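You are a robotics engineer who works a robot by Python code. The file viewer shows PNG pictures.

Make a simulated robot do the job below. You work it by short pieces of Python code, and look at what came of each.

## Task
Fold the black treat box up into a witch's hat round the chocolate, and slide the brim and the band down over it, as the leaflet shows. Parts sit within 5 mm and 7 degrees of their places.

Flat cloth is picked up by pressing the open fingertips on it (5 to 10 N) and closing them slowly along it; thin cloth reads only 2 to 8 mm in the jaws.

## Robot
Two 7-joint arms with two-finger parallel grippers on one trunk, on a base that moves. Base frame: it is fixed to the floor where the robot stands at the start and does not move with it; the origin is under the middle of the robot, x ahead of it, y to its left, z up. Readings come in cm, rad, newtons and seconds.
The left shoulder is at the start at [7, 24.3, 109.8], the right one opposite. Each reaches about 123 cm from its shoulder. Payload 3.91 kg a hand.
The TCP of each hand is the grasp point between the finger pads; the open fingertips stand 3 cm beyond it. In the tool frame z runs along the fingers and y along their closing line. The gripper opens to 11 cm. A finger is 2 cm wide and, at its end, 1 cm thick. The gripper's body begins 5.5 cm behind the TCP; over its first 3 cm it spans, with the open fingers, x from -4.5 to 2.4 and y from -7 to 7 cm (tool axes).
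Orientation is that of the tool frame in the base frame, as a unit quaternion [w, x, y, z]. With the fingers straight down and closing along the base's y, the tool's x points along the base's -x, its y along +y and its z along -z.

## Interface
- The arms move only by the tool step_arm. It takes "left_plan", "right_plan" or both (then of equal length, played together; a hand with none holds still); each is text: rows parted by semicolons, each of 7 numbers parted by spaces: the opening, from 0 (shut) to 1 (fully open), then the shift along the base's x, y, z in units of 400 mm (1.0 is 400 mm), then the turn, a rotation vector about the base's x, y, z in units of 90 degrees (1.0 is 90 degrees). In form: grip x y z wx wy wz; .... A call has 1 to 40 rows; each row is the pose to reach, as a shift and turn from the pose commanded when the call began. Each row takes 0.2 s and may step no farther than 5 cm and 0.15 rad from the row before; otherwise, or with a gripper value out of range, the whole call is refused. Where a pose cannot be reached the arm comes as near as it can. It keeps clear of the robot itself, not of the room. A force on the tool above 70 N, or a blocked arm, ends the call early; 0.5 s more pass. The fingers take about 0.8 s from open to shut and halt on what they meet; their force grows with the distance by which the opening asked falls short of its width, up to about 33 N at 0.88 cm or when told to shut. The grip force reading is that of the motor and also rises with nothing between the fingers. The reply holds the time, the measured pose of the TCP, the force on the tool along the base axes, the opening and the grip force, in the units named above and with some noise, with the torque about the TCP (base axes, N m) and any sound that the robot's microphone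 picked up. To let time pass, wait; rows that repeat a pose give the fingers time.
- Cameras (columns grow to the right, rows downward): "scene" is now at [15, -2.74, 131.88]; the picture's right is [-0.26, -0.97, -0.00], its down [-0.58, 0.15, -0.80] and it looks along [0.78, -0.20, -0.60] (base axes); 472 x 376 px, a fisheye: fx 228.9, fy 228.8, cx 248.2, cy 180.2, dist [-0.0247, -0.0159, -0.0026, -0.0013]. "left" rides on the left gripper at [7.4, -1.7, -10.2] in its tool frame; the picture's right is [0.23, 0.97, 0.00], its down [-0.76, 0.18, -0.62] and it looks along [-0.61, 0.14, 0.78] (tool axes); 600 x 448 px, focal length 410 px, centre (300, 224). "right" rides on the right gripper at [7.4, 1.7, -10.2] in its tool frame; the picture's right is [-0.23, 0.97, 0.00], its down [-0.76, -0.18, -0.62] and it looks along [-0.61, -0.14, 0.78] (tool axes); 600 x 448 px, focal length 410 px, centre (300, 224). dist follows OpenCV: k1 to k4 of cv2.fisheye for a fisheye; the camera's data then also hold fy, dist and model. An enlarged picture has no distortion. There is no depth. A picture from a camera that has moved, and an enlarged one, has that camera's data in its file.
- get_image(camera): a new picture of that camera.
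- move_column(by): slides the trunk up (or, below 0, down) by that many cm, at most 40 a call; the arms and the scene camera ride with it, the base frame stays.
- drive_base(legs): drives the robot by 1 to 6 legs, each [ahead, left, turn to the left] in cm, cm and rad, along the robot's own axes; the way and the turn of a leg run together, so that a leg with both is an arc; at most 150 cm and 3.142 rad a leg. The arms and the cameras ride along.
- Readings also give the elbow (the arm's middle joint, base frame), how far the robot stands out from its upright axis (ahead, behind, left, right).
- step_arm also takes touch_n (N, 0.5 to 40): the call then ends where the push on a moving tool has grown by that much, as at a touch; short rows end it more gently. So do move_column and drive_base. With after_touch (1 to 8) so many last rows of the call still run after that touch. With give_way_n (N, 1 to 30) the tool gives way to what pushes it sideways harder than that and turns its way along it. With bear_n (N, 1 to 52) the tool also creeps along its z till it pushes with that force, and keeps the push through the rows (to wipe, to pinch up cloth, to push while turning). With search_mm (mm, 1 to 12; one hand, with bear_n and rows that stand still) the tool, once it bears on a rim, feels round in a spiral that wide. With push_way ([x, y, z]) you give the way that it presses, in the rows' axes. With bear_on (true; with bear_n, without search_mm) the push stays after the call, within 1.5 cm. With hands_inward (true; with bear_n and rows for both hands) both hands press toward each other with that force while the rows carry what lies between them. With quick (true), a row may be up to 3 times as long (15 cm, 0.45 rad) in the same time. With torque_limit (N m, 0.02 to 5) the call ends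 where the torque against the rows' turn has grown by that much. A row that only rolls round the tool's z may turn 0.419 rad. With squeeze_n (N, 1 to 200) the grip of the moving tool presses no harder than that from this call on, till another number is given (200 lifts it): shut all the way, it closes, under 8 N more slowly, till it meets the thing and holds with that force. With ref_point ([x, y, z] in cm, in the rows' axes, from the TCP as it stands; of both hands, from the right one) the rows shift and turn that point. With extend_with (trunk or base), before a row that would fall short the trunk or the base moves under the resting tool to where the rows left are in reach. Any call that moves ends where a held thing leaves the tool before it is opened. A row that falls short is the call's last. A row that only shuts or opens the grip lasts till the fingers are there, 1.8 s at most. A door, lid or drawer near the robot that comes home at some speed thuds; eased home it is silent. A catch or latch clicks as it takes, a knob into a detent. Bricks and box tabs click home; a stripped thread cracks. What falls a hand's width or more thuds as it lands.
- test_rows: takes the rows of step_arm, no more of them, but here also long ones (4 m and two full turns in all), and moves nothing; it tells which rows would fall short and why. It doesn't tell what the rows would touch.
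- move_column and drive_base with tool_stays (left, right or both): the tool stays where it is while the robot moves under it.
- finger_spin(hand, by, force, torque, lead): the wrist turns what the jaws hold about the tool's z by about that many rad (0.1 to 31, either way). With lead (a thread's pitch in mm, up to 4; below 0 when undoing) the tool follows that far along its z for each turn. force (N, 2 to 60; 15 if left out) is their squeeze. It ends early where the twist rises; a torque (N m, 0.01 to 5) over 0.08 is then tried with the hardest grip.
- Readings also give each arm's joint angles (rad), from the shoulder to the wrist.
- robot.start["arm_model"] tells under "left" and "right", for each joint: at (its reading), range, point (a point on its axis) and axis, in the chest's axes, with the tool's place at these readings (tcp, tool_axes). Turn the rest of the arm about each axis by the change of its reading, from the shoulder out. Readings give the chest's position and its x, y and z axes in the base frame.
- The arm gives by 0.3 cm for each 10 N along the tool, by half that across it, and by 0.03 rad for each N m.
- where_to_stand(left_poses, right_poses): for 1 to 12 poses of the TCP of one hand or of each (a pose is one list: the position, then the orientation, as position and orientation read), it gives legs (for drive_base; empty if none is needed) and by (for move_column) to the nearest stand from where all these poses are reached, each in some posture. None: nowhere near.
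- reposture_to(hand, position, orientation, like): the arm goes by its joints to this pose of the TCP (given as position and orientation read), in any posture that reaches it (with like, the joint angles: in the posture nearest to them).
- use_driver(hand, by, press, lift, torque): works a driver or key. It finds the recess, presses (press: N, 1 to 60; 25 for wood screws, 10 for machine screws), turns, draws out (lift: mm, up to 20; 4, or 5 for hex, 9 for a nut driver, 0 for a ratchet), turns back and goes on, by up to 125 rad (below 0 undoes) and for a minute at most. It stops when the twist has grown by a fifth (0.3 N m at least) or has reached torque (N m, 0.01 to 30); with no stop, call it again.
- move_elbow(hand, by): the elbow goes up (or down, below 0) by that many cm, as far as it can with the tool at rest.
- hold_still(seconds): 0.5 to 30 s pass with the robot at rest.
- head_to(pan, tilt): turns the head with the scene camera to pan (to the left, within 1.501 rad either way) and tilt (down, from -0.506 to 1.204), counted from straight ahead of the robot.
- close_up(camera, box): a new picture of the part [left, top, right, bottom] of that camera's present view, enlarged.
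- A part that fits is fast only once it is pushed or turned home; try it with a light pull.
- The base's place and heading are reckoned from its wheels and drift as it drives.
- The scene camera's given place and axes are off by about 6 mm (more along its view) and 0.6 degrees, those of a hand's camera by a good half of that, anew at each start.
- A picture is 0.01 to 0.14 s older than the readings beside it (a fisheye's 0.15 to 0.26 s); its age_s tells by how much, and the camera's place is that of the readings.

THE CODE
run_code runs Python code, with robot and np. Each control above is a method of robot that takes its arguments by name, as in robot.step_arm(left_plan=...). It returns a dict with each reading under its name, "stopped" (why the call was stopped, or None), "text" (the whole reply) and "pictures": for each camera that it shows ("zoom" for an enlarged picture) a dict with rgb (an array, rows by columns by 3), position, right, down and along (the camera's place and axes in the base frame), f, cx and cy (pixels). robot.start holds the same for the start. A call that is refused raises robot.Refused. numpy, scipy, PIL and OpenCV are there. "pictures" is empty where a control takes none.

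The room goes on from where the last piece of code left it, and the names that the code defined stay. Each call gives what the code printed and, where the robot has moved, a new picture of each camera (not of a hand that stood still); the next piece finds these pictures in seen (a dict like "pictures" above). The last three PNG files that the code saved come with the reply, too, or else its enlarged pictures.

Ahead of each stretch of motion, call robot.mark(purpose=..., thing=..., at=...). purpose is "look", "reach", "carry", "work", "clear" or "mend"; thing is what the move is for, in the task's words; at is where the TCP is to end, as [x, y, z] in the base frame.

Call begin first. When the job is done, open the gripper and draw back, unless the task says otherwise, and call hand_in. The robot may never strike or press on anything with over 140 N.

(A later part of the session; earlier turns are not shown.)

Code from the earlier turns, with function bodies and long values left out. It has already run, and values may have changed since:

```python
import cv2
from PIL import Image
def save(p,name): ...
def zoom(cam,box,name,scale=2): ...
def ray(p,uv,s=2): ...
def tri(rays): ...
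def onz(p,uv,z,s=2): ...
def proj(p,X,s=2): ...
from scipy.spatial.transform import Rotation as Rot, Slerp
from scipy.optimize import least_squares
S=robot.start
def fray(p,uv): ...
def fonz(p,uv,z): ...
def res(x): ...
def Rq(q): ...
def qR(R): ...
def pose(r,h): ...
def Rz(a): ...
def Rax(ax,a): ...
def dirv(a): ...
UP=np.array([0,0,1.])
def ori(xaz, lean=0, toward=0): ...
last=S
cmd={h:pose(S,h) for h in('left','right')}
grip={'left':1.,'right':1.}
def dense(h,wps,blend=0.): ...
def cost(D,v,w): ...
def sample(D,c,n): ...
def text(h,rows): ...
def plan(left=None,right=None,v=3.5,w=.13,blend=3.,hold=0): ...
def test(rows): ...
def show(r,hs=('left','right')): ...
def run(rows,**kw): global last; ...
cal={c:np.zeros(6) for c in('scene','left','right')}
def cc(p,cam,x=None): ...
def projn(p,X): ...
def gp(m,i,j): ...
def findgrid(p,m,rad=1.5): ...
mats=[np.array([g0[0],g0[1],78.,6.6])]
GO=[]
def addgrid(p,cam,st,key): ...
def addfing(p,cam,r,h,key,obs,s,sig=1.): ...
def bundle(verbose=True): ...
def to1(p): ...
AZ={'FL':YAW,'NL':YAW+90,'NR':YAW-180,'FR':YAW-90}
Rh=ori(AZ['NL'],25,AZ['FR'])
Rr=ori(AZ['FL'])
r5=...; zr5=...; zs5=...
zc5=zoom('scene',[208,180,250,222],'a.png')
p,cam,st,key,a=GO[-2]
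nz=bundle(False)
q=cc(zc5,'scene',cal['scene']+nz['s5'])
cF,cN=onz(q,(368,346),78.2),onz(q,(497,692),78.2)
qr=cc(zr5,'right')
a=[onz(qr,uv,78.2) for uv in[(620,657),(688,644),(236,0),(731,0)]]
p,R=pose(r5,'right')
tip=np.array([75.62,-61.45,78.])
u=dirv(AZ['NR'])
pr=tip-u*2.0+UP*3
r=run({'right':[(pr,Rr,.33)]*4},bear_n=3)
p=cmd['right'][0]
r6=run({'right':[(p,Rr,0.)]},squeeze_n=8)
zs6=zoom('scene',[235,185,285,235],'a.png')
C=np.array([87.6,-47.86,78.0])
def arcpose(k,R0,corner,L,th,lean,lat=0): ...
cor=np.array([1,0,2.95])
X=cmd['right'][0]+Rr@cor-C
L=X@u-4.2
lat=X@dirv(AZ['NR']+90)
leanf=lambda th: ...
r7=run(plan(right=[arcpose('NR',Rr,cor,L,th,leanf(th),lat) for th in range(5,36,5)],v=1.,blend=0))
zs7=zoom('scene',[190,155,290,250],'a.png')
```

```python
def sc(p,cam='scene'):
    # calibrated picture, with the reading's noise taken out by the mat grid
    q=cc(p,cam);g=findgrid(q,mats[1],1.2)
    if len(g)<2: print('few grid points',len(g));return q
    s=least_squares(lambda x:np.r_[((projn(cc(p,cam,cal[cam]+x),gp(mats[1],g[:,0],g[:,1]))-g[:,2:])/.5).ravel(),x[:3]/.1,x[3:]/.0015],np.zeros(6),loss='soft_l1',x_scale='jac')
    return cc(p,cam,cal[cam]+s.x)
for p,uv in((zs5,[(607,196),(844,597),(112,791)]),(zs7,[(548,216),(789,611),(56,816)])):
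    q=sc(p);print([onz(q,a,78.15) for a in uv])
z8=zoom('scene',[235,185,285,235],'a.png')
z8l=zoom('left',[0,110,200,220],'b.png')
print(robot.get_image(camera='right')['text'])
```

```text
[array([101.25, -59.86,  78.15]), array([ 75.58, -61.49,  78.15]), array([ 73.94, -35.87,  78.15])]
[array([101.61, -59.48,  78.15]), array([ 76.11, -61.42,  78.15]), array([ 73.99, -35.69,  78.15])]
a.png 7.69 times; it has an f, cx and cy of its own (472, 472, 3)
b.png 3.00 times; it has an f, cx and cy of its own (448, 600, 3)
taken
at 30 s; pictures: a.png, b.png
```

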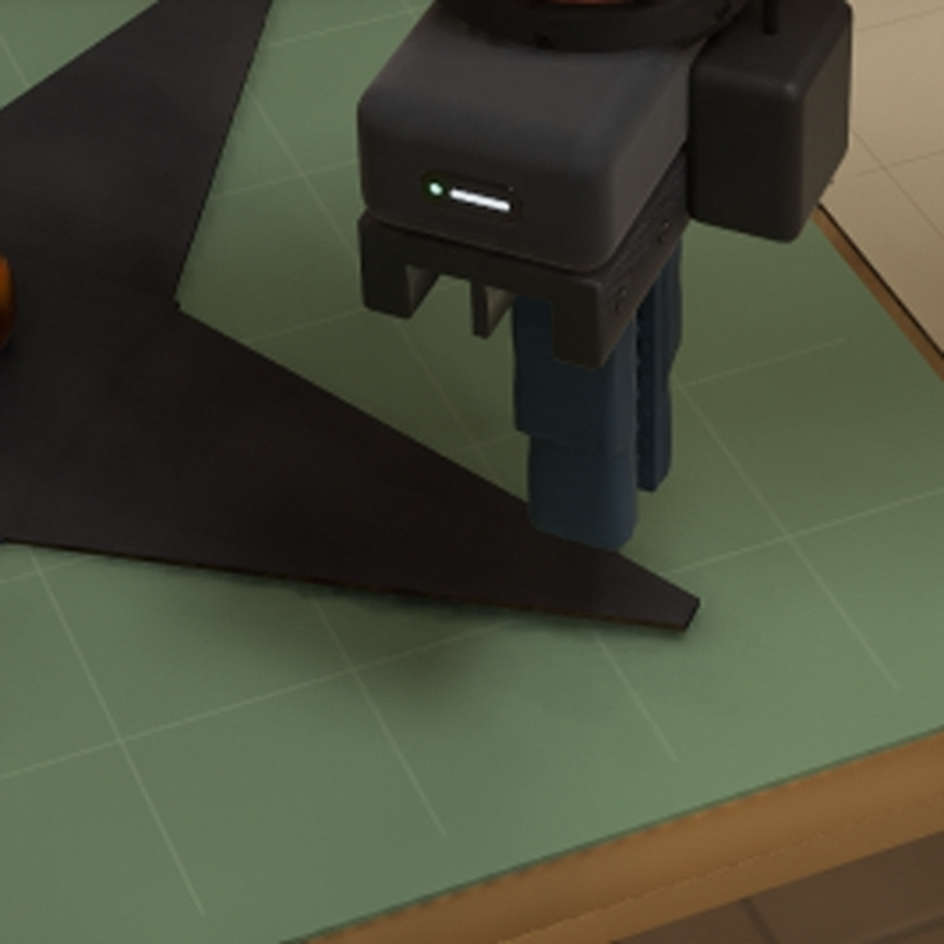

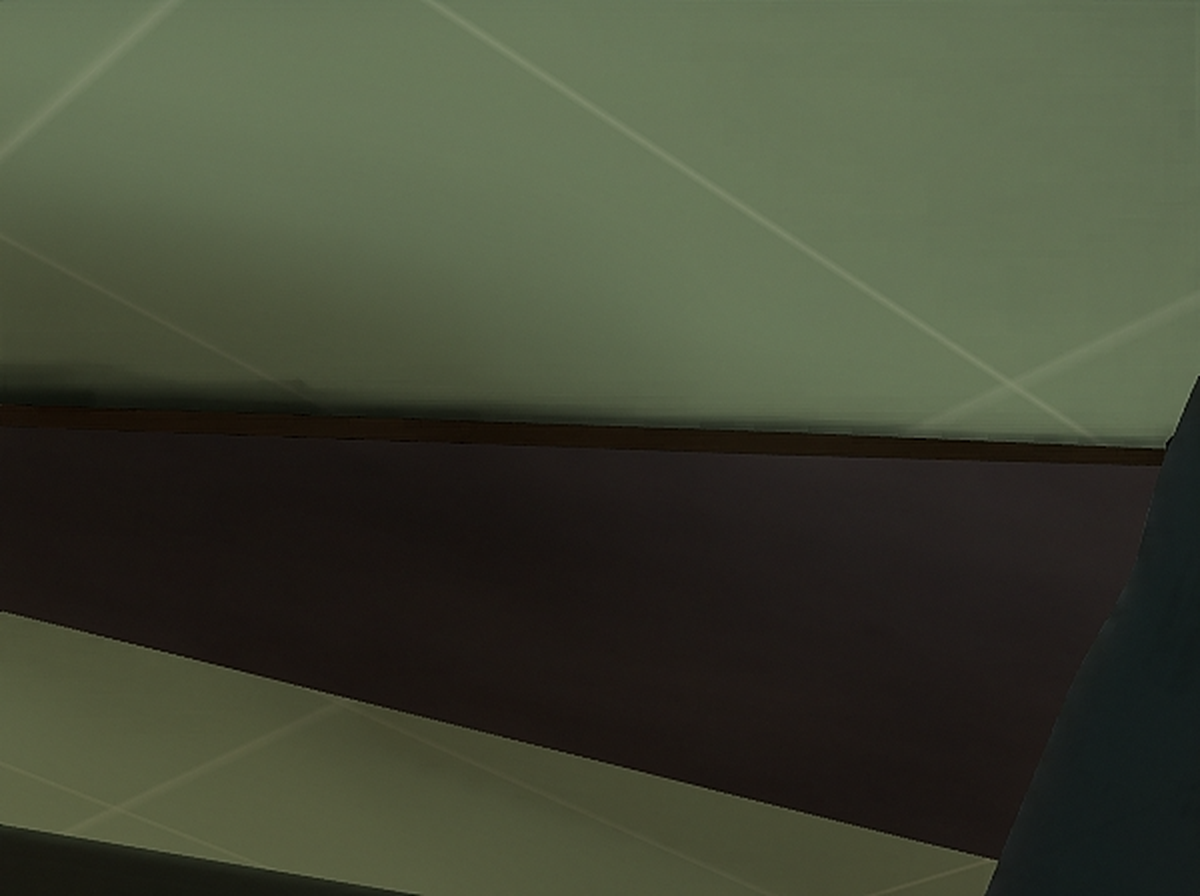

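```python
for r in(r5,r6,r7): print(r['left_position'],r['left_orientation'],r['left_ft_force'],r['left_torque'],r['left_joint angles'],r['chest position'],r['robot x, y, heading'])
print(r6['text']);print(r7['text'])
l5=GO[-1][0];l7=robot.get_image(camera='left')['pictures']['left']
Image.fromarray(np.vstack([l5['rgb'],l7['rgb']]).astype(np.uint8)).resize((900,1344),Image.LANCZOS).save('a.png')
q=sc(zs6);print(onz(q,(705,628),78.15),onz(q,(193,307),78.15));q=sc(z8);print(onz(q,(692,615),78.15),onz(q,(179,305),78.15));q=sc(zc5);print(onz(q,(685,453),78.15))
o,d=ray(sc(z8),(692,614))
print(robot.get_image(camera='right').keys())
```

```text
[81.27, -42.36, 81.33] [0.201, 0.346, 0.913, -0.076] [0.0, 0.0, 5.9] [-0.03, 0.01, -0.02] [1.368, 0.564, -1.562, 2.07, -2.094, 1.262, -2.311] [14.8, -37.71, 109.77] [13.76, -37.7, 0.001]
[81.27, -42.36, 81.33] [0.201, 0.346, 0.913, -0.075] [0.1, 0.1, 5.7] [-0.02, -0.01, -0.03] [1.368, 0.564, -1.562, 2.07, -2.094, 1.262, -2.313] [14.78, -37.71, 109.78] [13.76, -37.7, 0.001]
[81.28, -42.33, 81.33] [0.202, 0.345, 0.913, -0.075] [0.1, 0.9, 6.2] [0.01, -0.05, -0.01] [1.368, 0.564, -1.562, 2.07, -2.094, 1.262, -2.311] [14.81, -37.68, 109.75] [13.76, -37.7, 0.001]
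t: 28.6
left_position: [81.27, -42.36, 81.33]
left_orientation: [0.201, 0.346, 0.913, -0.075]
left_ft_force: [0.1, 0.1, 5.7]
left_mean force: [-0.23, -0.21, 5.25]
left_still pressing with: 5
left_torque: [-0.02, -0.01, -0.03]
left_gripper_width: 3.05
left_grip_force: 0.0
left_joint angles: [1.368, 0.564, -1.562, 2.07, -2.094, 1.262, -2.313]
left_elbow: [67.39, 12.86, 100.19]
right_position: [76.79, -60.03, 80.95]
right_orientation: [-0.001, 0.911, 0.412, 0.0]
right_ft_force: [-2.7, -2.6, 5.4]
right_mean force: [0.24, -0.3, 4.54]
right_torque: [-0.15, 0.07, -0.01]
right_gripper_width: 2.3
right_grip_force: 6.1
right_joint angles: [-0.941, 2.475, 0.571, 2.152, -1.419, 0.848, 0.335]
right_elbow: [58.18, -93.44, 133.11]
right joints allow a turn about the tool's z of: [2.618, -3.316]
trunk travel left (down, up): [-54.2, 39.8]
robot x, y, heading: [13.76, -37.7, 0.001]
stands out: [71.9, 27.0, 57.4, 65.8]
chest position: [14.78, -37.71, 109.78]
chest axes: [[1.0, 0.0026, -0.0087], [-0.0026, 1.0, 0.0011], [0.0087, -0.001, 1.0]]
head pan, tilt: [-0.258, 0.632]
t: 29.7
left_position: [81.28, -42.33, 81.33]
left_orientation: [0.202, 0.345, 0.913, -0.075]
left_ft_force: [0.1, 0.9, 6.2]
left_still pressing with: 5
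left_torque: [0.01, -0.05, -0.01]
left_gripper_width: 3.03
left_grip_force: 0.0
left_joint angles: [1.368, 0.564, -1.562, 2.07, -2.094, 1.262, -2.311]
left_elbow: [67.39, 12.86, 100.19]
right_position: [77.28, -59.59, 83.89]
right_orientation: [0.013, 0.911, 0.41, -0.032]
right_ft_force: [0.1, -0.3, 0.0]
right_torque: [0.01, 0.04, 0.01]
right_gripper_width: 1.51
right_grip_force: 0.0
right_joint angles: [-0.944, 2.461, 0.648, 2.131, -1.349, 0.988, 0.3]
right_elbow: [57.96, -93.91, 132.89]
right joints allow a turn about the tool's z of: [2.618, -3.316]
trunk travel left (down, up): [-54.2, 39.8]
robot x, y, heading: [13.76, -37.7, 0.001]
stands out: [72.9, 27.0, 57.4, 66.3]
chest position: [14.81, -37.68, 109.75]
chest axes: [[1.0, 0.0026, -0.009], [-0.0026, 1.0, 0.0008], [0.009, -0.0008, 1.0]]
head pan, tilt: [-0.258, 0.632]
stopped in row 4 (right hand): the held thing left the tool; the commanded pose is now the measured one
[ 75.62 -61.51  78.15] [ 87.98 -53.79  78.15]
[ 76.01 -61.36  78.15] [ 88.09 -53.48  78.15]
[ 87.89 -53.82  78.15]
dict_keys(['stopped', 'text', 'taken', 'pictures'])
at 30 s; pictures: a.png
```

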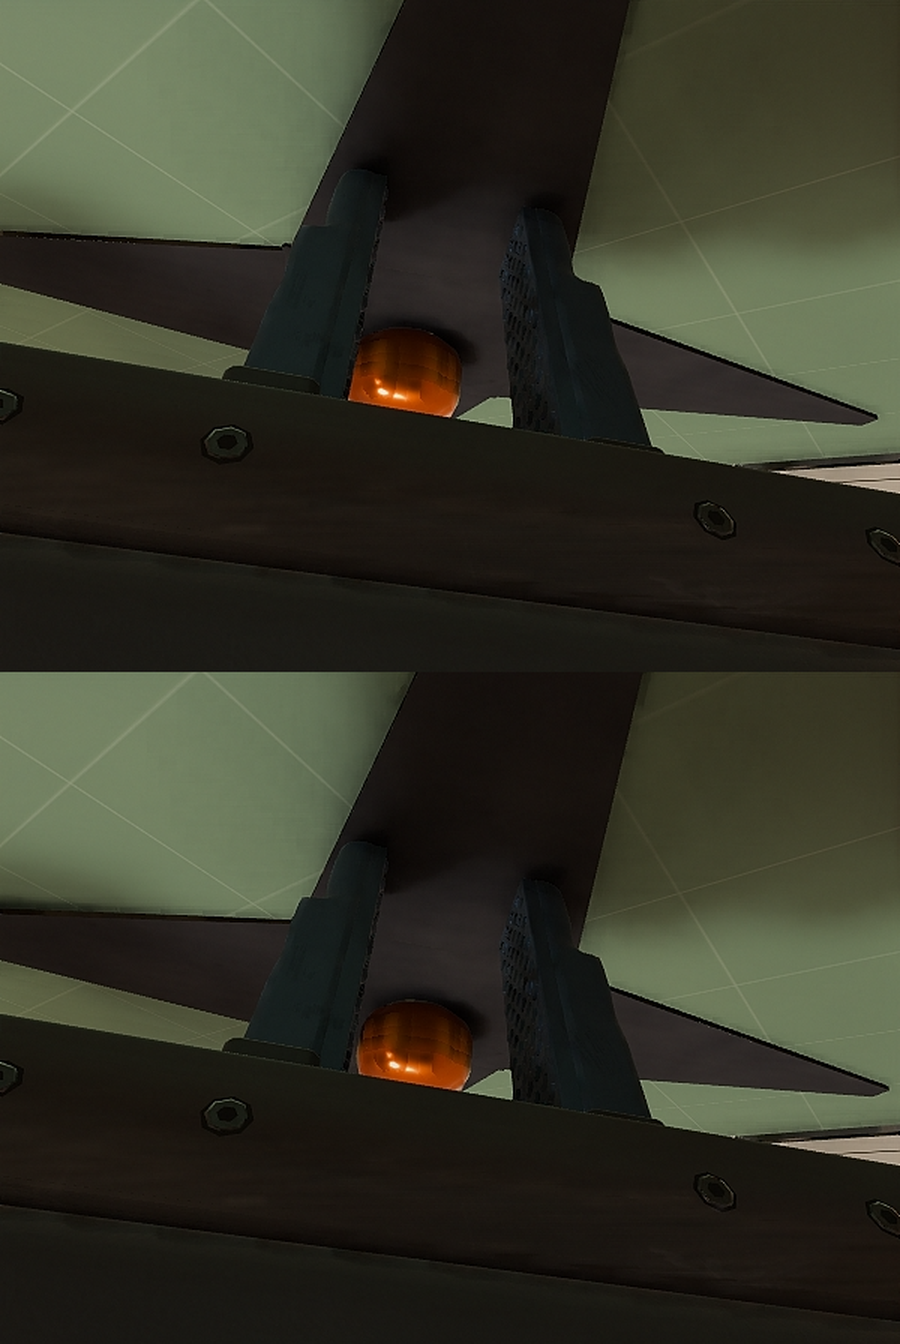

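```python
AM=S['arm_model']
def fk(h,q,r=None):
    r=r or last;m=AM[h];R=np.eye(3);t=np.zeros(3);pts=[]
    for i in range(7):
        a=np.array(m['axis'][i]);p=np.array(m['point'][i]);pts.append(R@p+t)
        Ri=Rot.from_rotvec(a/np.linalg.norm(a)*(q[i]-m['at'][i])).as_matrix();t=t+R@(p-Ri@p);R=R@Ri
    A=np.array(r['chest axes']).T;c=np.array(r['chest position'])
    return c+A@(R@np.array(m['tcp'])+t),A@R@np.array(m['tool_axes']).T,[c+A@p for p in pts]
for h in cmd:
    p,R,pts=fk(h,r7[h+'_joint angles']);P_,R_=pose(r7,h);print(p-P_,np.degrees(Rot.from_matrix(R@R_.T).as_rotvec()),pts[3])
def ik(h,p,R,q0,ez=None):
    lo,hi=np.array(AM[h]['range']).T
    def f(q):
        a,B,pts=fk(h,q);return np.r_[a-p,30*Rot.from_matrix(B@R.T).as_rotvec(),.05*(q-q0),(0 if ez is None else .03*(pts[3][2]-ez))]
    s=least_squares(f,np.clip(q0,lo+.02,hi-.02),bounds=(lo+.01,hi-.01));return s.x,round(float(np.linalg.norm(s.fun[:6])),2),fk(h,s.x)[2][3]
q0=np.array([1.4,.7,1.5,2.1,-1.3,1.5,.3])
for s5,s6,s7 in((-1.3,1.5,.3),(1.8,-1.5,.3),(1.8,1.5,.3),(-1.3,-1.5,.3)):
  for s3 in(1.5,-1.5):
    q0=np.array([1.4,.7,s3,2.1,s5,s6,s7]);print(ik('right',np.array([77,-64,94.]),Rr,q0,112))
```

```text
[-0.65  0.24  0.69] [-0.17 -0.37 -0.06] [ 67.49  12.77 100.11]
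[-0.54  0.32  0.68] [-0.11 -0.48  0.13] [ 57.98 -93.74 132.99]
(array([ 1.63,  1.05, -1.57,  2.15, -1.52,  1.6 ,  0.25]), 0.0, array([  50.95, -106.72,  111.59]))
(array([ 1.64,  1.05, -1.59,  2.15, -1.52,  1.59,  0.25]), 0.0, array([  50.93, -106.72,  111.97]))
(array([ 1.63,  1.05, -1.57,  2.15,  1.62, -1.6 , -2.89]), 0.0, array([  50.96, -106.72,  111.58]))
(array([ 1.64,  1.05, -1.59,  2.15,  1.62, -1.59, -2.89]), 0.0, array([  50.93, -106.72,  111.96]))
(array([ 2.38, -0.39,  2.56,  2.45,  2.1 ,  0.79,  2.99]), 22.02, array([ 58.15, -42.7 , 144.5 ]))
(array([ 0.49, -0.39,  0.25,  2.19,  2.35,  2.  , -1.56]), 16.38, array([ 47.79, -41.84,  67.1 ]))
(array([ 2.41, -0.39,  2.56,  2.09, -2.09, -0.96,  1.2 ]), 8.55, array([ 57.13, -42.7 , 145.56]))
(array([ 1.65,  1.05, -1.59,  2.15, -1.52,  1.58,  0.25]), 0.0, array([  50.92, -106.72,  112.14]))
at 30 s; pictures: none, as the robot has not moved
```

```python
q=sc(zs7);tFR,tNL=onz(q,(548,216),78.15),onz(q,(56,816),78.15)
C=(tFR+tNL)/2;C[2]=78.;YAW=np.degrees(np.arctan2(*(tNL-tFR)[1::-1]))-90
AZ={'FL':YAW,'NL':YAW+90,'NR':YAW-180,'FR':YAW-90};print(C,YAW)
Rhr=ori(AZ['FL'],40,AZ['FL']);phr=C+dirv(AZ['NR'])*8.4+UP*.2-Rhr@np.array([-1,0,3.])
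Rl=ori(AZ['NL']);pl=C+dirv(AZ['NL'])*15.2+UP*3
cmd['left']=(pose(r7,'left')[0]+Rh[:,2]*.15,Rh);grip['right']=0.03
rows=plan(left=[(cmd['left'][0]+UP*1.3,Rh),(pl+UP*1.5,Rl,.35)],right=[(phr+UP*2,ori(AZ['FL'],33,AZ['FL']),.27),(phr+UP*.1,Rhr,.27)],v=2,blend=1)
t=test(rows)
if 'every row' in t['text']:
    robot.mark(purpose='mend',thing='treat box (hold it with the other hand)',at=list(phr))
    run(rows)
    robot.mark(purpose='work',thing='treat box (hold it down)',at=list(phr))
    r8=run({'right':[(phr,Rhr,.27)]*4},bear_n=14,bear_on=True,push_way=[0,0,-1]);print(r8.get('right_mean force'))
    show(r8,['left'])
    zs8=zoom('scene',[170,160,280,255],'a.png')
    zl8=zoom('left',[150,0,450,224],'b.png')
```

```text
[ 87.8  -47.58  78.  ] 49.266911736082335
8 rows: every row is in reach
t 32.5 stopped: None []
left [ 76.06 -37.66  82.42] err [-0.22  0.01 -0.08] rot [ 0.08  0.21 -0.02] F [0.5, -0.1, 0.0] T [0.0, 0.01, 0.01] w 3.89 gf 0.1 
   q [1.447, 0.553, -1.587, 2.056, -1.709, 1.55, -2.349] elbow [68.16, 11.96, 103.43]
right [ 81.78 -54.69  81.21] err [ 0.22  0.14 -0.03] rot [-0.1  -0.02 -0.26] F [-0.5, -0.3, 0.2] T [-0.01, 0.0, 0.01] w 3.02 gf 0.1 
   q [-1.121, 2.251, 0.723, 2.204, -2.231, 0.419, 0.836] elbow [54.55, -102.34, 122.75]
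t 33.5 stopped: None []
right [ 81.68 -54.9   80.99] err [ 0.12 -0.07 -0.15] rot [ 0.25 -0.26 -0.19] F [-0.3, 0.8, 14.8] T [0.15, -0.1, -0.01] w 3.02 gf 0.1 
   q [-1.131, 2.244, 0.731, 2.203, -2.243, 0.415, 0.84] elbow [54.26, -102.26, 122.68]
[1.88, 0.93, 14.81]
t 33.5 stopped: None []
left [ 76.04 -37.71  82.38] err [-0.24 -0.04 -0.12] rot [ 0.15  0.07 -0.02] F [0.6, -0.4, -0.4] T [-0.02, 0.01, -0.01] w 3.89 gf 0.0 
   q [1.445, 0.552, -1.587, 2.054, -1.709, 1.55, -2.351] elbow [68.16, 11.89, 103.66]
a.png 3.98 times; it has an f, cx and cy of its own (472, 472, 3)
b.png 2.00 times; it has an f, cx and cy of its own (448, 600, 3)
at 34 s; pictures: scene, right, left, a.png, b.png
```

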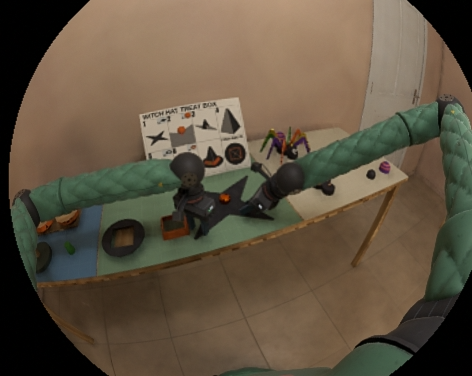

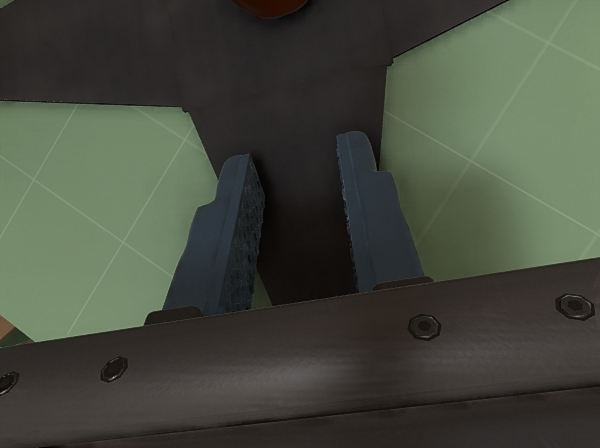

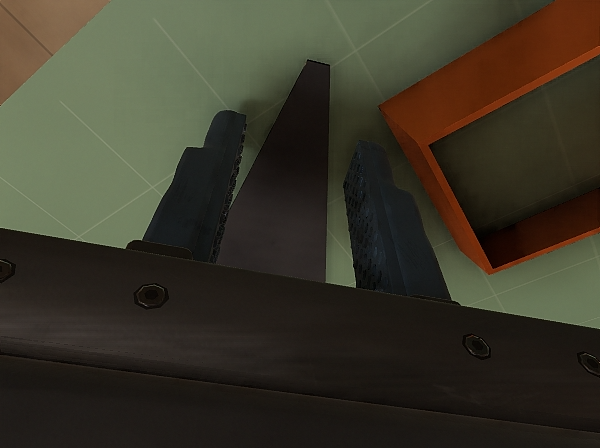

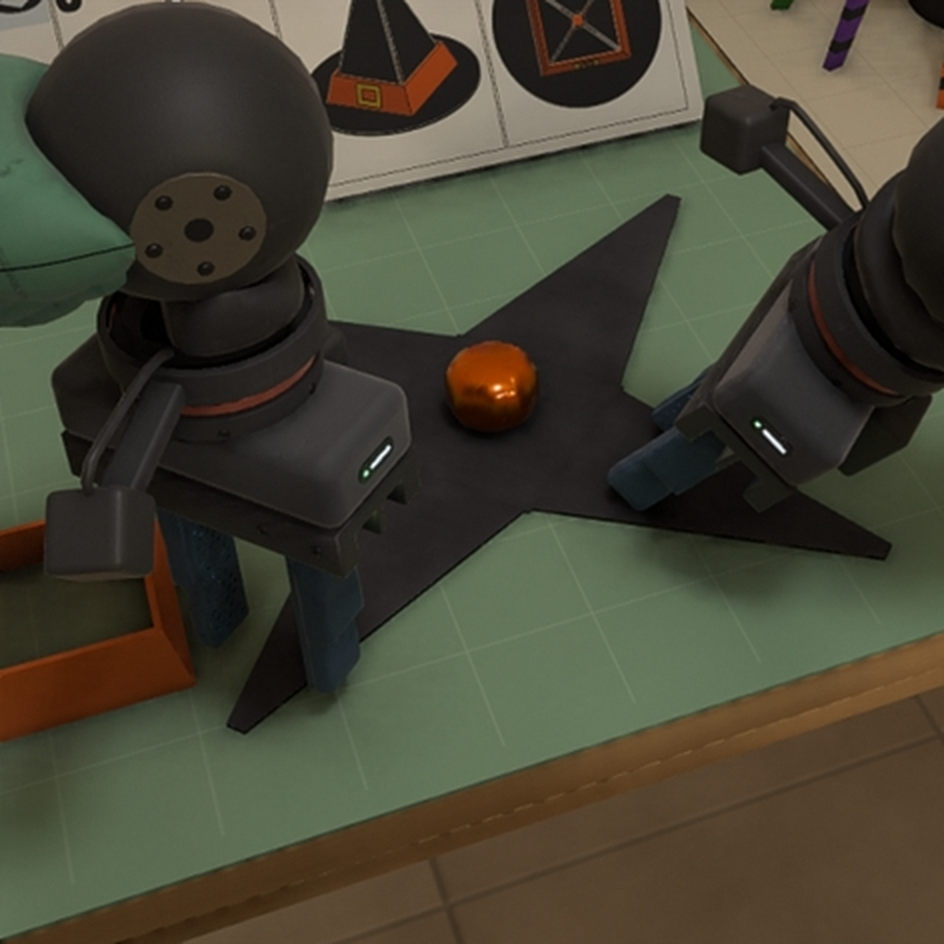

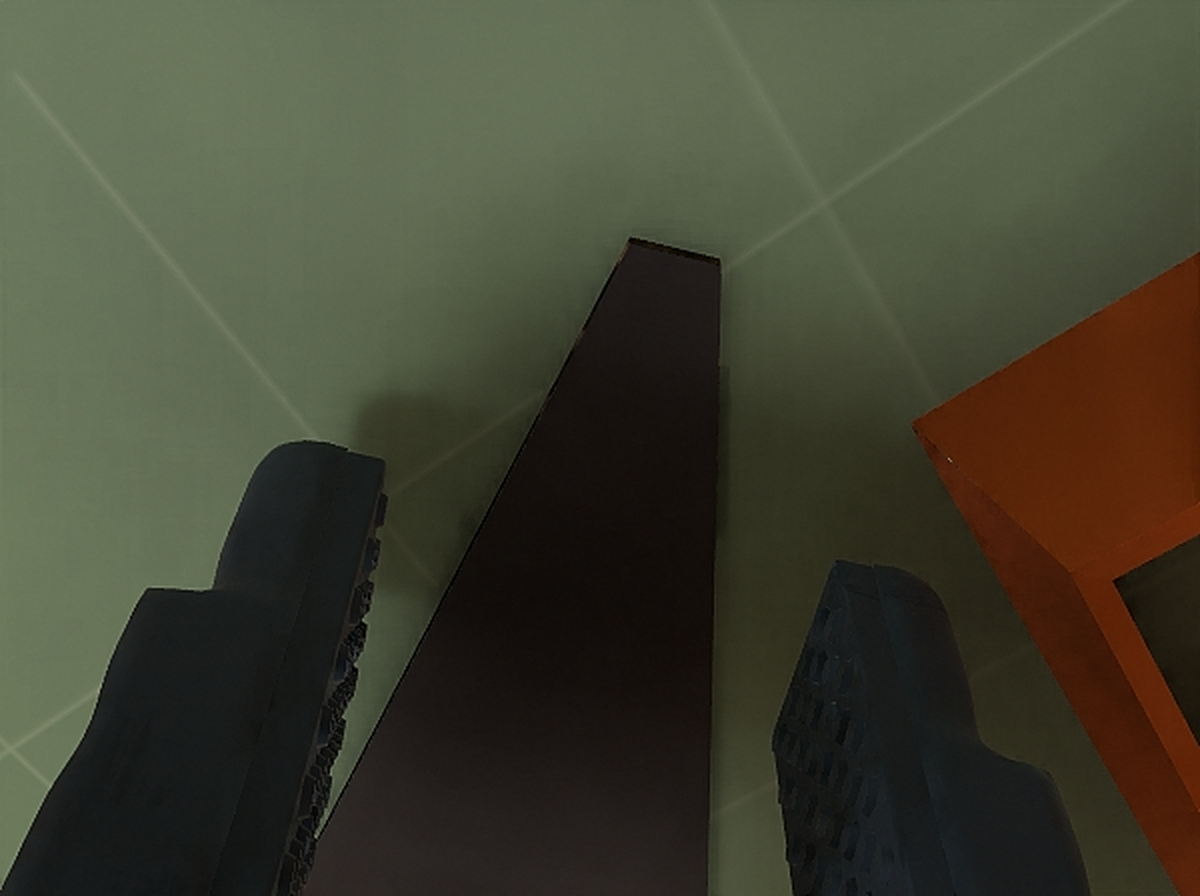

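```python
ql=cc(zl8,'left');p,R=pose(r8,'left');u=dirv(AZ['NL']);v=dirv(AZ['NL']+90)
a=np.array([onz(ql,uv,78.2) for uv in[(629,245),(721,267),(316,836),(708,890)]])-C;print(a@u,a@v)
f=np.array([onz(ql,uv,p[2]-3) for uv in[(386,459),(835,560),(771,745)]])-C;print(f@u,f@v,(p-C)@u,(p-C)@v)
print('band corner',(onz(ql,(912,426),78)-C)@u,(onz(ql,(912,426),78)-C)@v)
dlat=np.mean(a[:2]@v)-np.mean(f[:2]@v);print(dlat)
cmd['left']=(p,Rl)
cor=np.array([-1,0,3.])
R2=Rax(np.cross(u,UP),2.5)@Rl
X=C+u*14.2+v*((p-C)@v+dlat);pl=X-R2@cor
robot.mark(purpose='reach',thing='first flap of the treat box',at=list(pl))
r=run(plan(left=[(pl+UP*.05,R2,.35)],v=1.5))
r=run({'left':[(pl,R2,.35)]*4},bear_n=3);print(r.get('right_mean force'),r.get('left_mean force'))
p=cmd['left'][0];cmd['left']=(p,R2)
zl9a=zoom('left',[200,80,400,230],'a.png')
r9=run({'left':[(p,R2,0.)]*3},squeeze_n=4);print(r9.get('right_mean force'),r9.get('left_mean force'),r9['right_ft_force'])
zl9=zoom('left',[200,80,400,230],'b.png')
zs9=zoom('scene',[180,205,225,250],'c.png')
```

```text
[18.23 18.23 11.31 11.58] [ 0.49 -0.33  2.33 -2.07]
[16.36 16.34 14.32] [ 2.2  -1.85 -1.87] 15.353355583808185 0.18980491760745466
band corner 17.182111655836994 -2.48708859729977
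-0.08732895658431791
t 34.4 stopped: None []
left [ 76.4  -37.76  81.28] err [0.09 0.07 0.19] rot [-0.08 -0.02 -0.12] F [-0.8, 0.1, 0.9] T [0.0, 0.01, 0.01] w 3.89 gf 0.0 
   q [1.436, 0.538, -1.599, 2.025, -1.696, 1.562, -2.365] elbow [68.47, 11.27, 103.18]
t 35.4 stopped: None []
left [ 76.49 -37.65  80.95] err [ 0.18  0.18 -0.09] rot [-0.12 -0.13 -0.02] F [-1.2, -0.5, 3.3] T [0.0, -0.04, -0.03] w 3.86 gf 0.1 
   q [1.435, 0.538, -1.6, 2.026, -1.7, 1.56, -2.365] elbow [68.63, 11.35, 102.85]
[-0.94, -0.33, 14.02] [-0.14, -0.99, 2.29]
a.png 2.99 times; it has an f, cx and cy of its own (448, 600, 3)
t 37.0 stopped: None []
left [ 76.48 -37.66  80.95] err [-0.01 -0.01  0.  ] rot [-0.01 -0.17 -0.02] F [1.1, 1.1, 5.3] T [-0.05, -0.05, 0.04] w 2.82 gf 4.0 
   q [1.435, 0.538, -1.6, 2.025, -1.698, 1.562, -2.363] elbow [68.63, 11.35, 102.85]
[-1.16, -0.78, 14.38] [0.79, 0.41, 4.7] [-1.7, -1.0, 14.3]
b.png 2.99 times; it has an f, cx and cy of its own (448, 600, 3)
c.png 7.69 times; it has an f, cx and cy of its own (472, 472, 3)
at 37 s; pictures: scene, left, a.png, b.png, c.png
```

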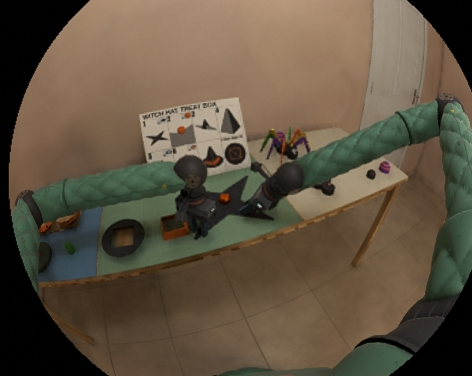

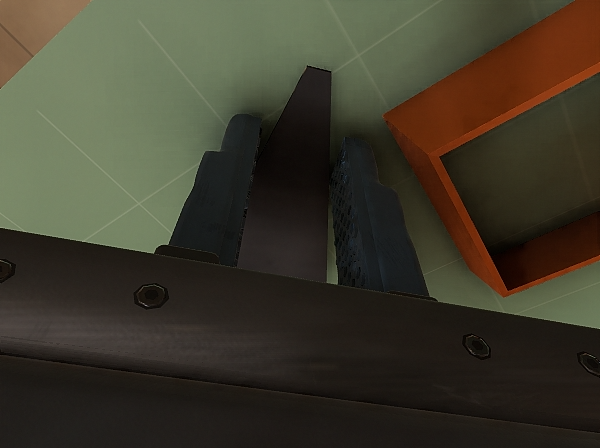

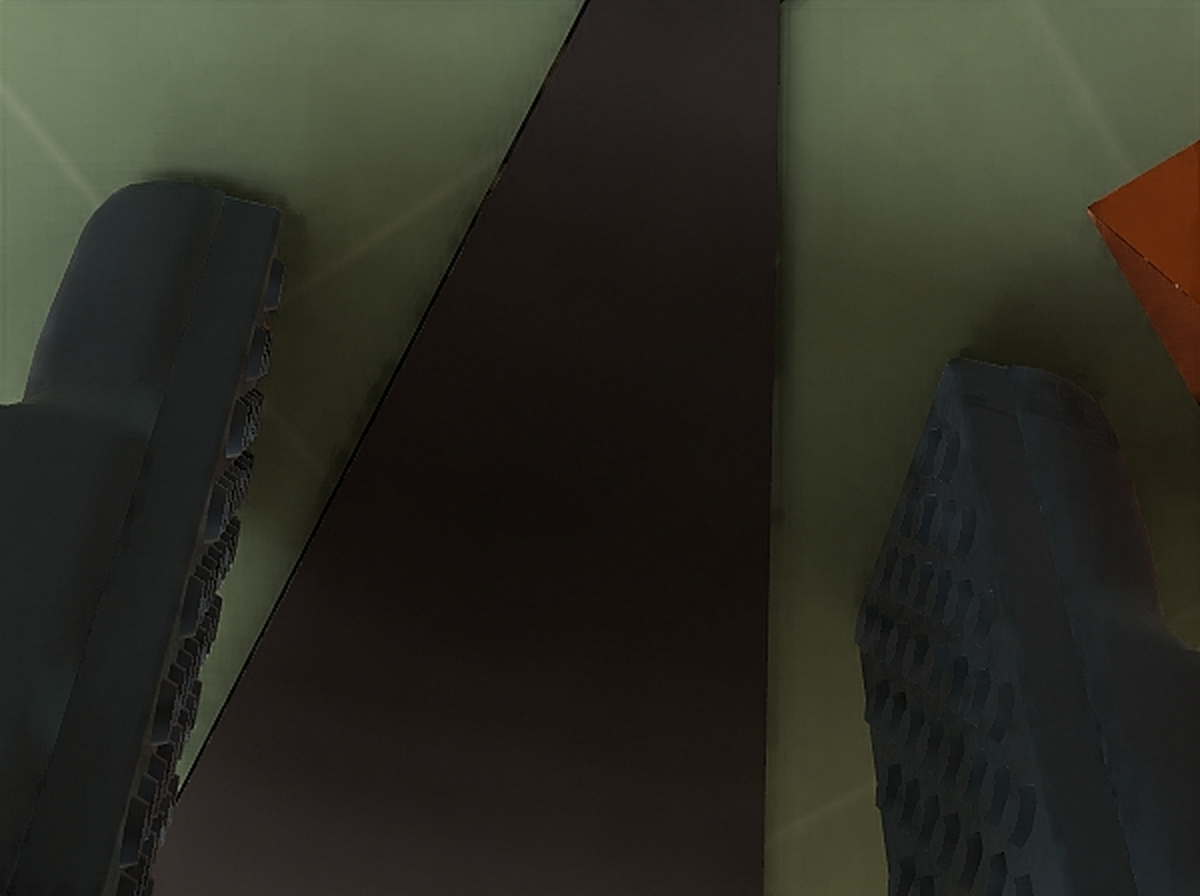

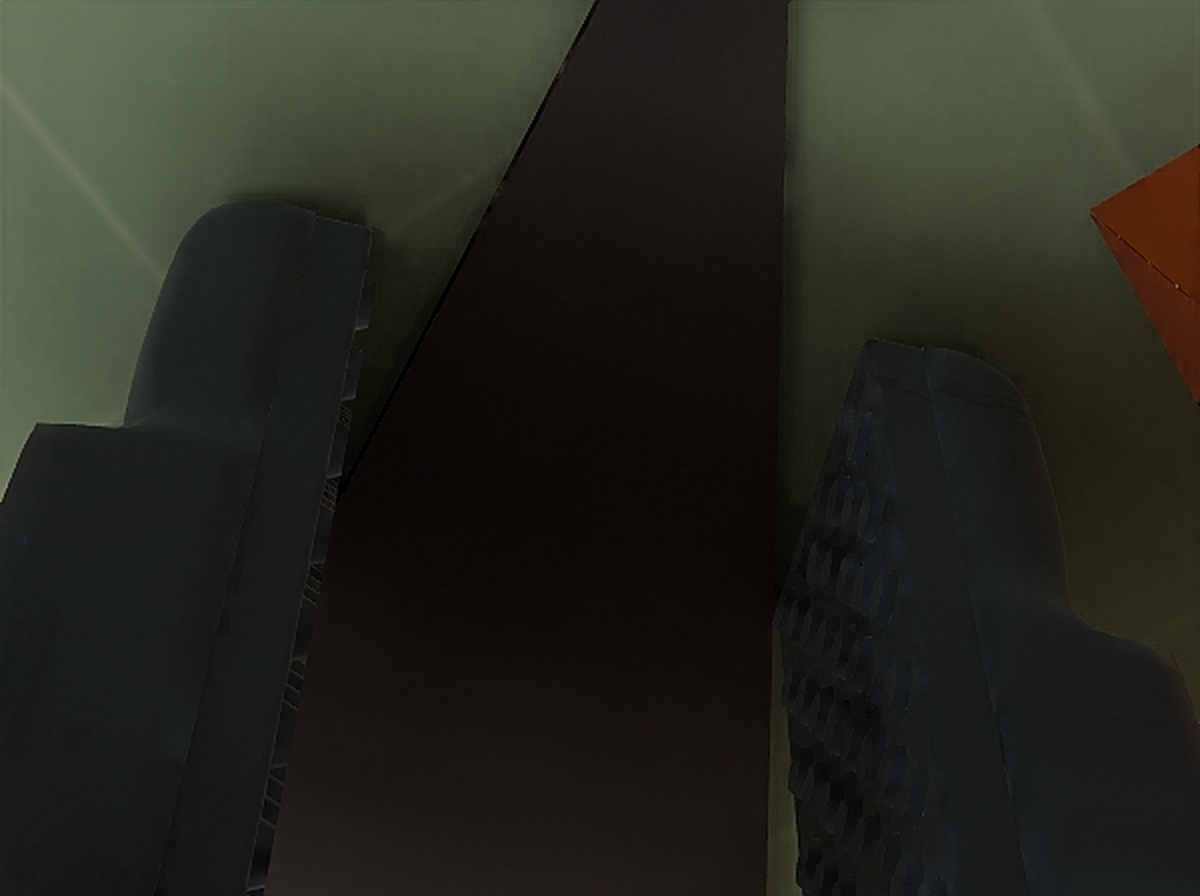

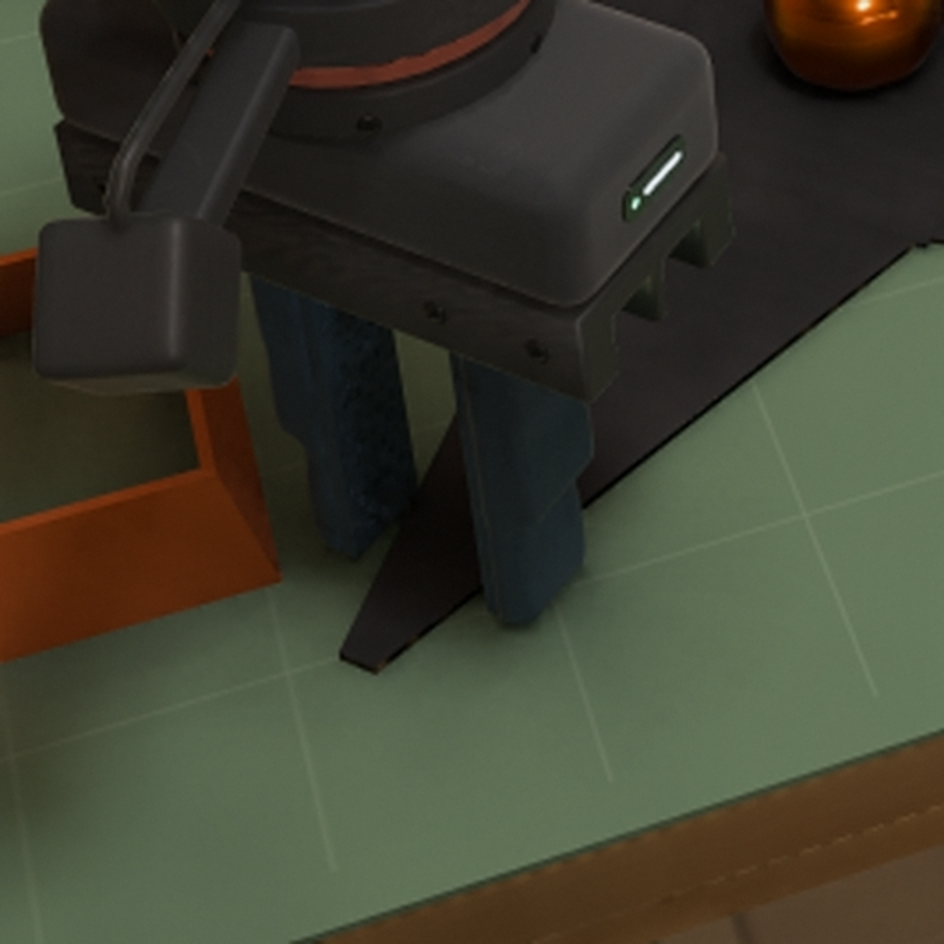

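```python
p=np.array([76.48,-37.66,80.95]);cor=np.array([-1,0,2.95])
X=p+R2@cor-C;L=X@u-4.2;lat=X@v;print(L,lat,X[2])
cmd['left']=(p-UP*.05,R2)
robot.mark(purpose='work',thing='first flap of the treat box',at=list(arcpose('NL',R2,cor,L,105,30,lat)[0]))
r10=run({'left':[(*arcpose('NL',R2,cor,L,th,0,lat),0.) for th in(.3,.9,1.6,2.4,3.4,4.6,6,7,7,7)]});print(r10.get('right_mean force'),r10.get('left_mean force'))
zl10=zoom('left',[200,50,400,200],'b.png')
zs10=zoom('scene',[180,205,225,250],'c.png')
```

```text
9.982198006453416 -0.13519885504921064 -0.040811641031808676
t 39.8 stopped: stopped in row 10 (left hand): the held thing left the tool; the commanded pose is now the measured one []
left [ 76.48 -37.77  82.24] err [-0.05 -0.07 -0.02] rot [ 0.07  0.04 -0.02] F [0.2, 0.7, -0.6] T [-0.01, -0.03, 0.0] w 1.96 gf 0.0 
   q [1.447, 0.536, -1.59, 2.026, -1.677, 1.576, -2.363] elbow [68.66, 11.02, 103.48]
[-1.26, -0.85, 13.86] [-0.58, 0.65, 0.11]
b.png 2.99 times; it has an f, cx and cy of its own (448, 600, 3)
c.png 7.69 times; it has an f, cx and cy of its own (472, 472, 3)
at 41 s; pictures: scene, left, b.png, c.png
```

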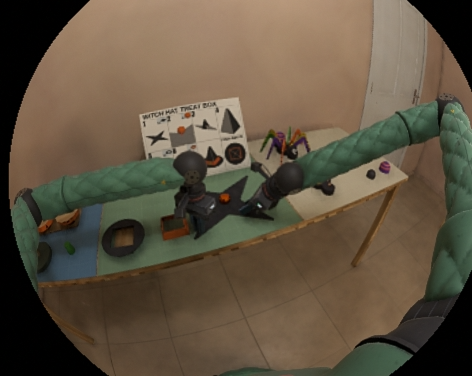

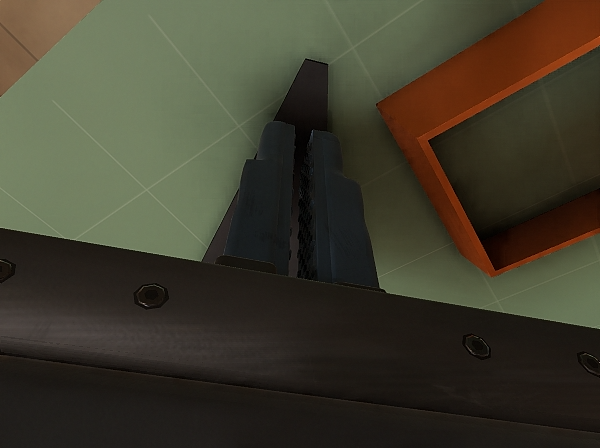

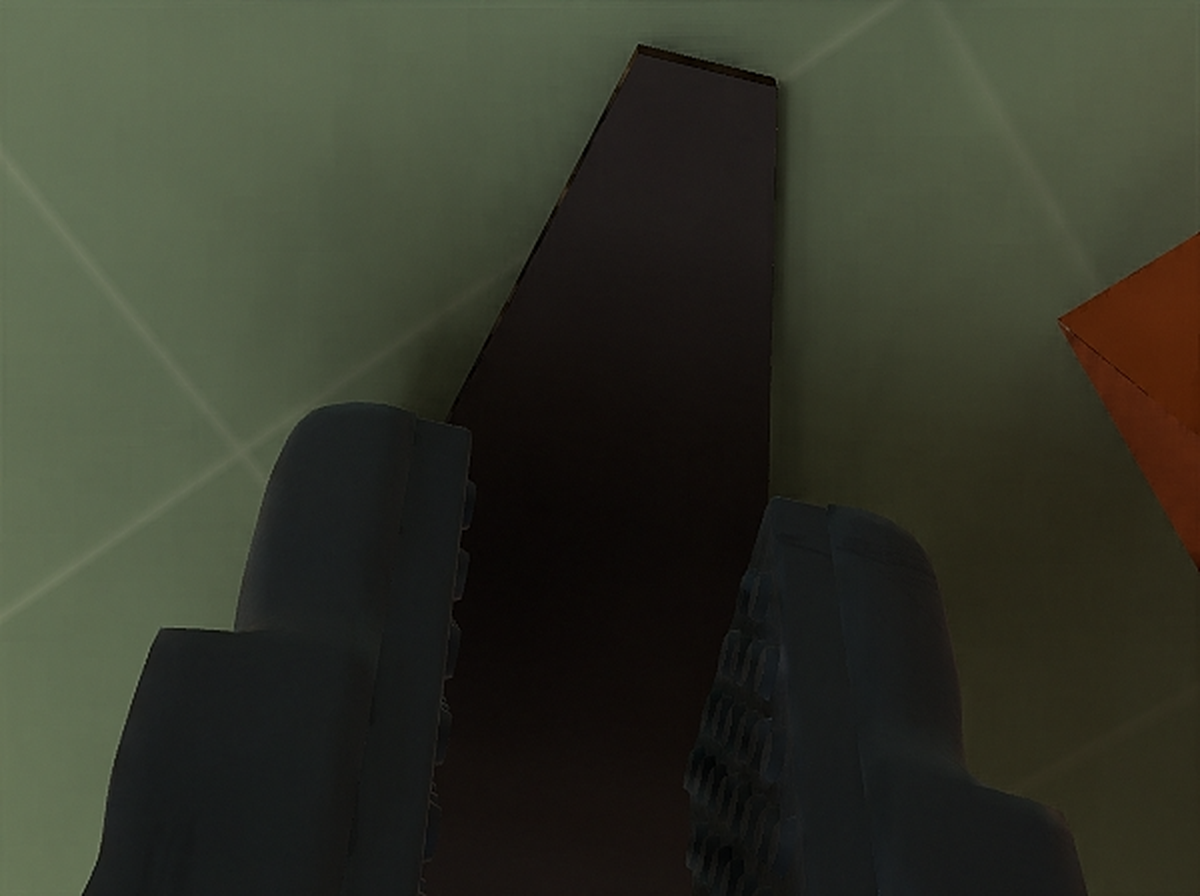

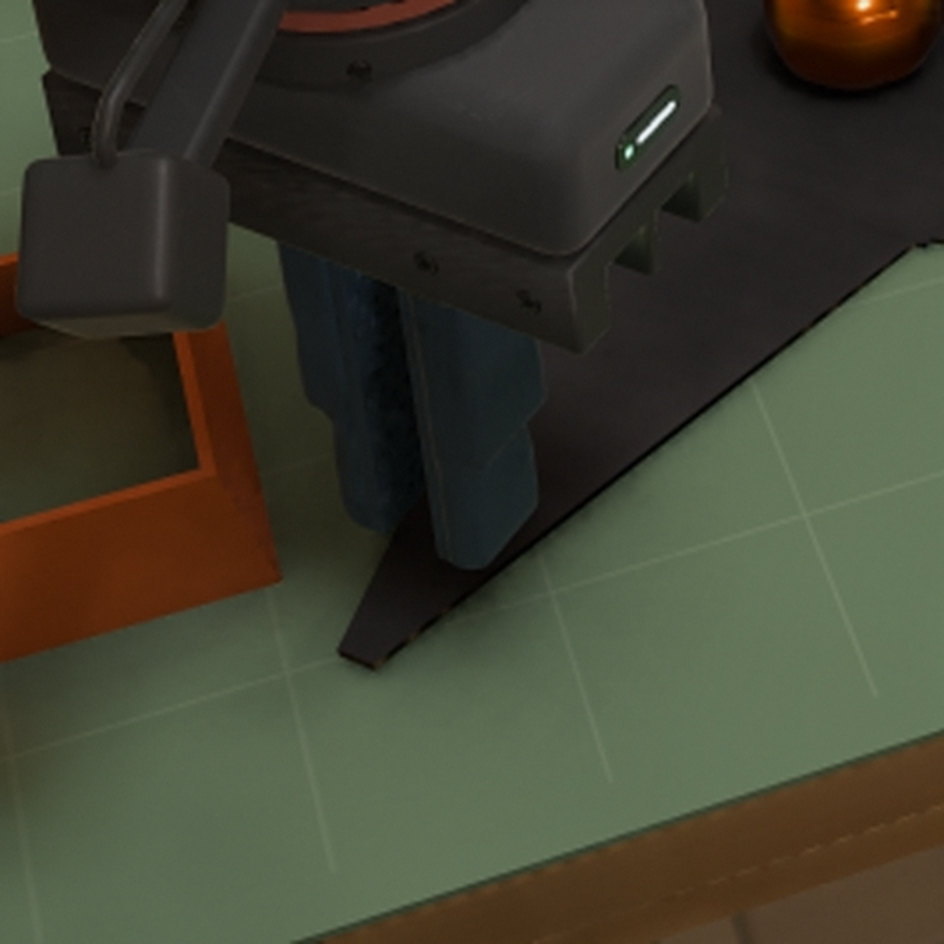

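```python
print(robot.get_image(camera='left')['taken'])
grip['left']=0.03
p=np.array([76.45,-37.72,81.0]);cmd['left']=(pose(r10,'left')[0],R2)
robot.mark(purpose='mend',thing='first flap of the treat box',at=list(p))
r=run({'left':[(cmd['left'][0],R2,.34),(p+UP*.6,R2,.34),(p,R2,.34)]})
r=run({'left':[(p,R2,.34)]*4},bear_n=8);print(r.get('right_mean force'),r.get('left_mean force'))
p=cmd['left'][0];cmd['left']=(p,R2)
r9=run({'left':[(p,R2,0.)]*3},squeeze_n=14);print(r9.get('right_mean force'),r9.get('left_mean force'),r9['right_ft_force'])
def snap():
    a=robot.close_up(camera='scene',box=[180,205,225,250])['pictures']['zoom'];b=robot.close_up(camera='left',box=[200,50,400,200])['pictures']['zoom'];return a,b
snaps=[snap()]
for dz in(.3,.5):
    r=run({'left':[(p+UP*(dz-.1),R2,0.)]+[(p+UP*dz,R2,0.)]*3});print(r.get('right_mean force'),r.get('left_mean force'));snaps.append(snap())
    if r['stopped']:break
def strip(snaps,name='a.png'):
    A=np.hstack([cv2.resize(a['rgb'][200:360,150:310].astype(np.uint8),(448,448),interpolation=cv2.INTER_CUBIC) for a,b in snaps]);B=np.hstack([b['rgb'][:,76:524] for a,b in snaps])
    Image.fromarray(np.clip(np.vstack([A,B]).astype(float)*1.8,0,255).astype(np.uint8)).save(name)
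strip(snaps)
```

```text
t 41.8 stopped: None []
left [ 76.38 -37.71  81.01] err [-0.07  0.01  0.01] rot [ 0.29  0.33 -0.02] F [-0.3, 0.1, 1.4] T [-0.04, 0.06, 0.01] w 3.78 gf 0.2 
   q [1.435, 0.536, -1.599, 2.021, -1.691, 1.569, -2.365] elbow [68.63, 11.15, 103.08]
t 42.8 stopped: None []
left [ 76.37 -37.69  81.  ] err [-0.08  0.03  0.  ] rot [-0.12 -0.13 -0.02] F [1.9, -2.2, 7.9] T [-0.12, -0.09, -0.01] w 3.78 gf 0.3 
   q [1.433, 0.538, -1.597, 2.025, -1.698, 1.564, -2.365] elbow [68.67, 11.3, 102.7]
[-0.55, -0.72, 13.93] [0.89, -1.0, 6.55]
t 44.2 stopped: None []
left [ 76.39 -37.66  81.06] err [0.02 0.03 0.06] rot [-0.31 -0.31 -0.02] F [3.6, 0.9, 8.1] T [-0.04, -0.11, 0.03] w 2.71 gf 11.7 
   q [1.433, 0.541, -1.597, 2.028, -1.703, 1.56, -2.365] elbow [68.2, 11.59, 102.93]
[-0.68, -0.3, 14.06] [1.96, -1.07, 8.09] [-0.7, -0.5, 13.9]
t 45.1 stopped: None []
left [ 76.36 -37.68  81.07] err [-0.01  0.01 -0.23] rot [-0.16 -0.24  0.24] F [3.0, -1.5, -0.9] T [0.01, -0.08, 0.06] w 2.71 gf 11.8 
   q [1.433, 0.539, -1.597, 2.028, -1.7, 1.562, -2.363] elbow [68.2, 11.59, 102.93]
[-0.76, -0.35, 14.08] [2.81, -0.33, 0.87]
t 46.0 stopped: None []
left [ 76.38 -37.59  81.24] err [ 0.01  0.1  -0.26] rot [-0.23 -0.09  0.13] F [1.0, -1.2, -0.4] T [-0.04, -0.01, 0.0] w 2.71 gf 12.1 
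   q [1.435, 0.541, -1.595, 2.028, -1.696, 1.564, -2.365] elbow [68.56, 11.49, 103.02]
[-0.52, 0.26, 13.46] [0.18, -1.96, -0.17]
at 46 s; pictures: scene, left, a.png
```

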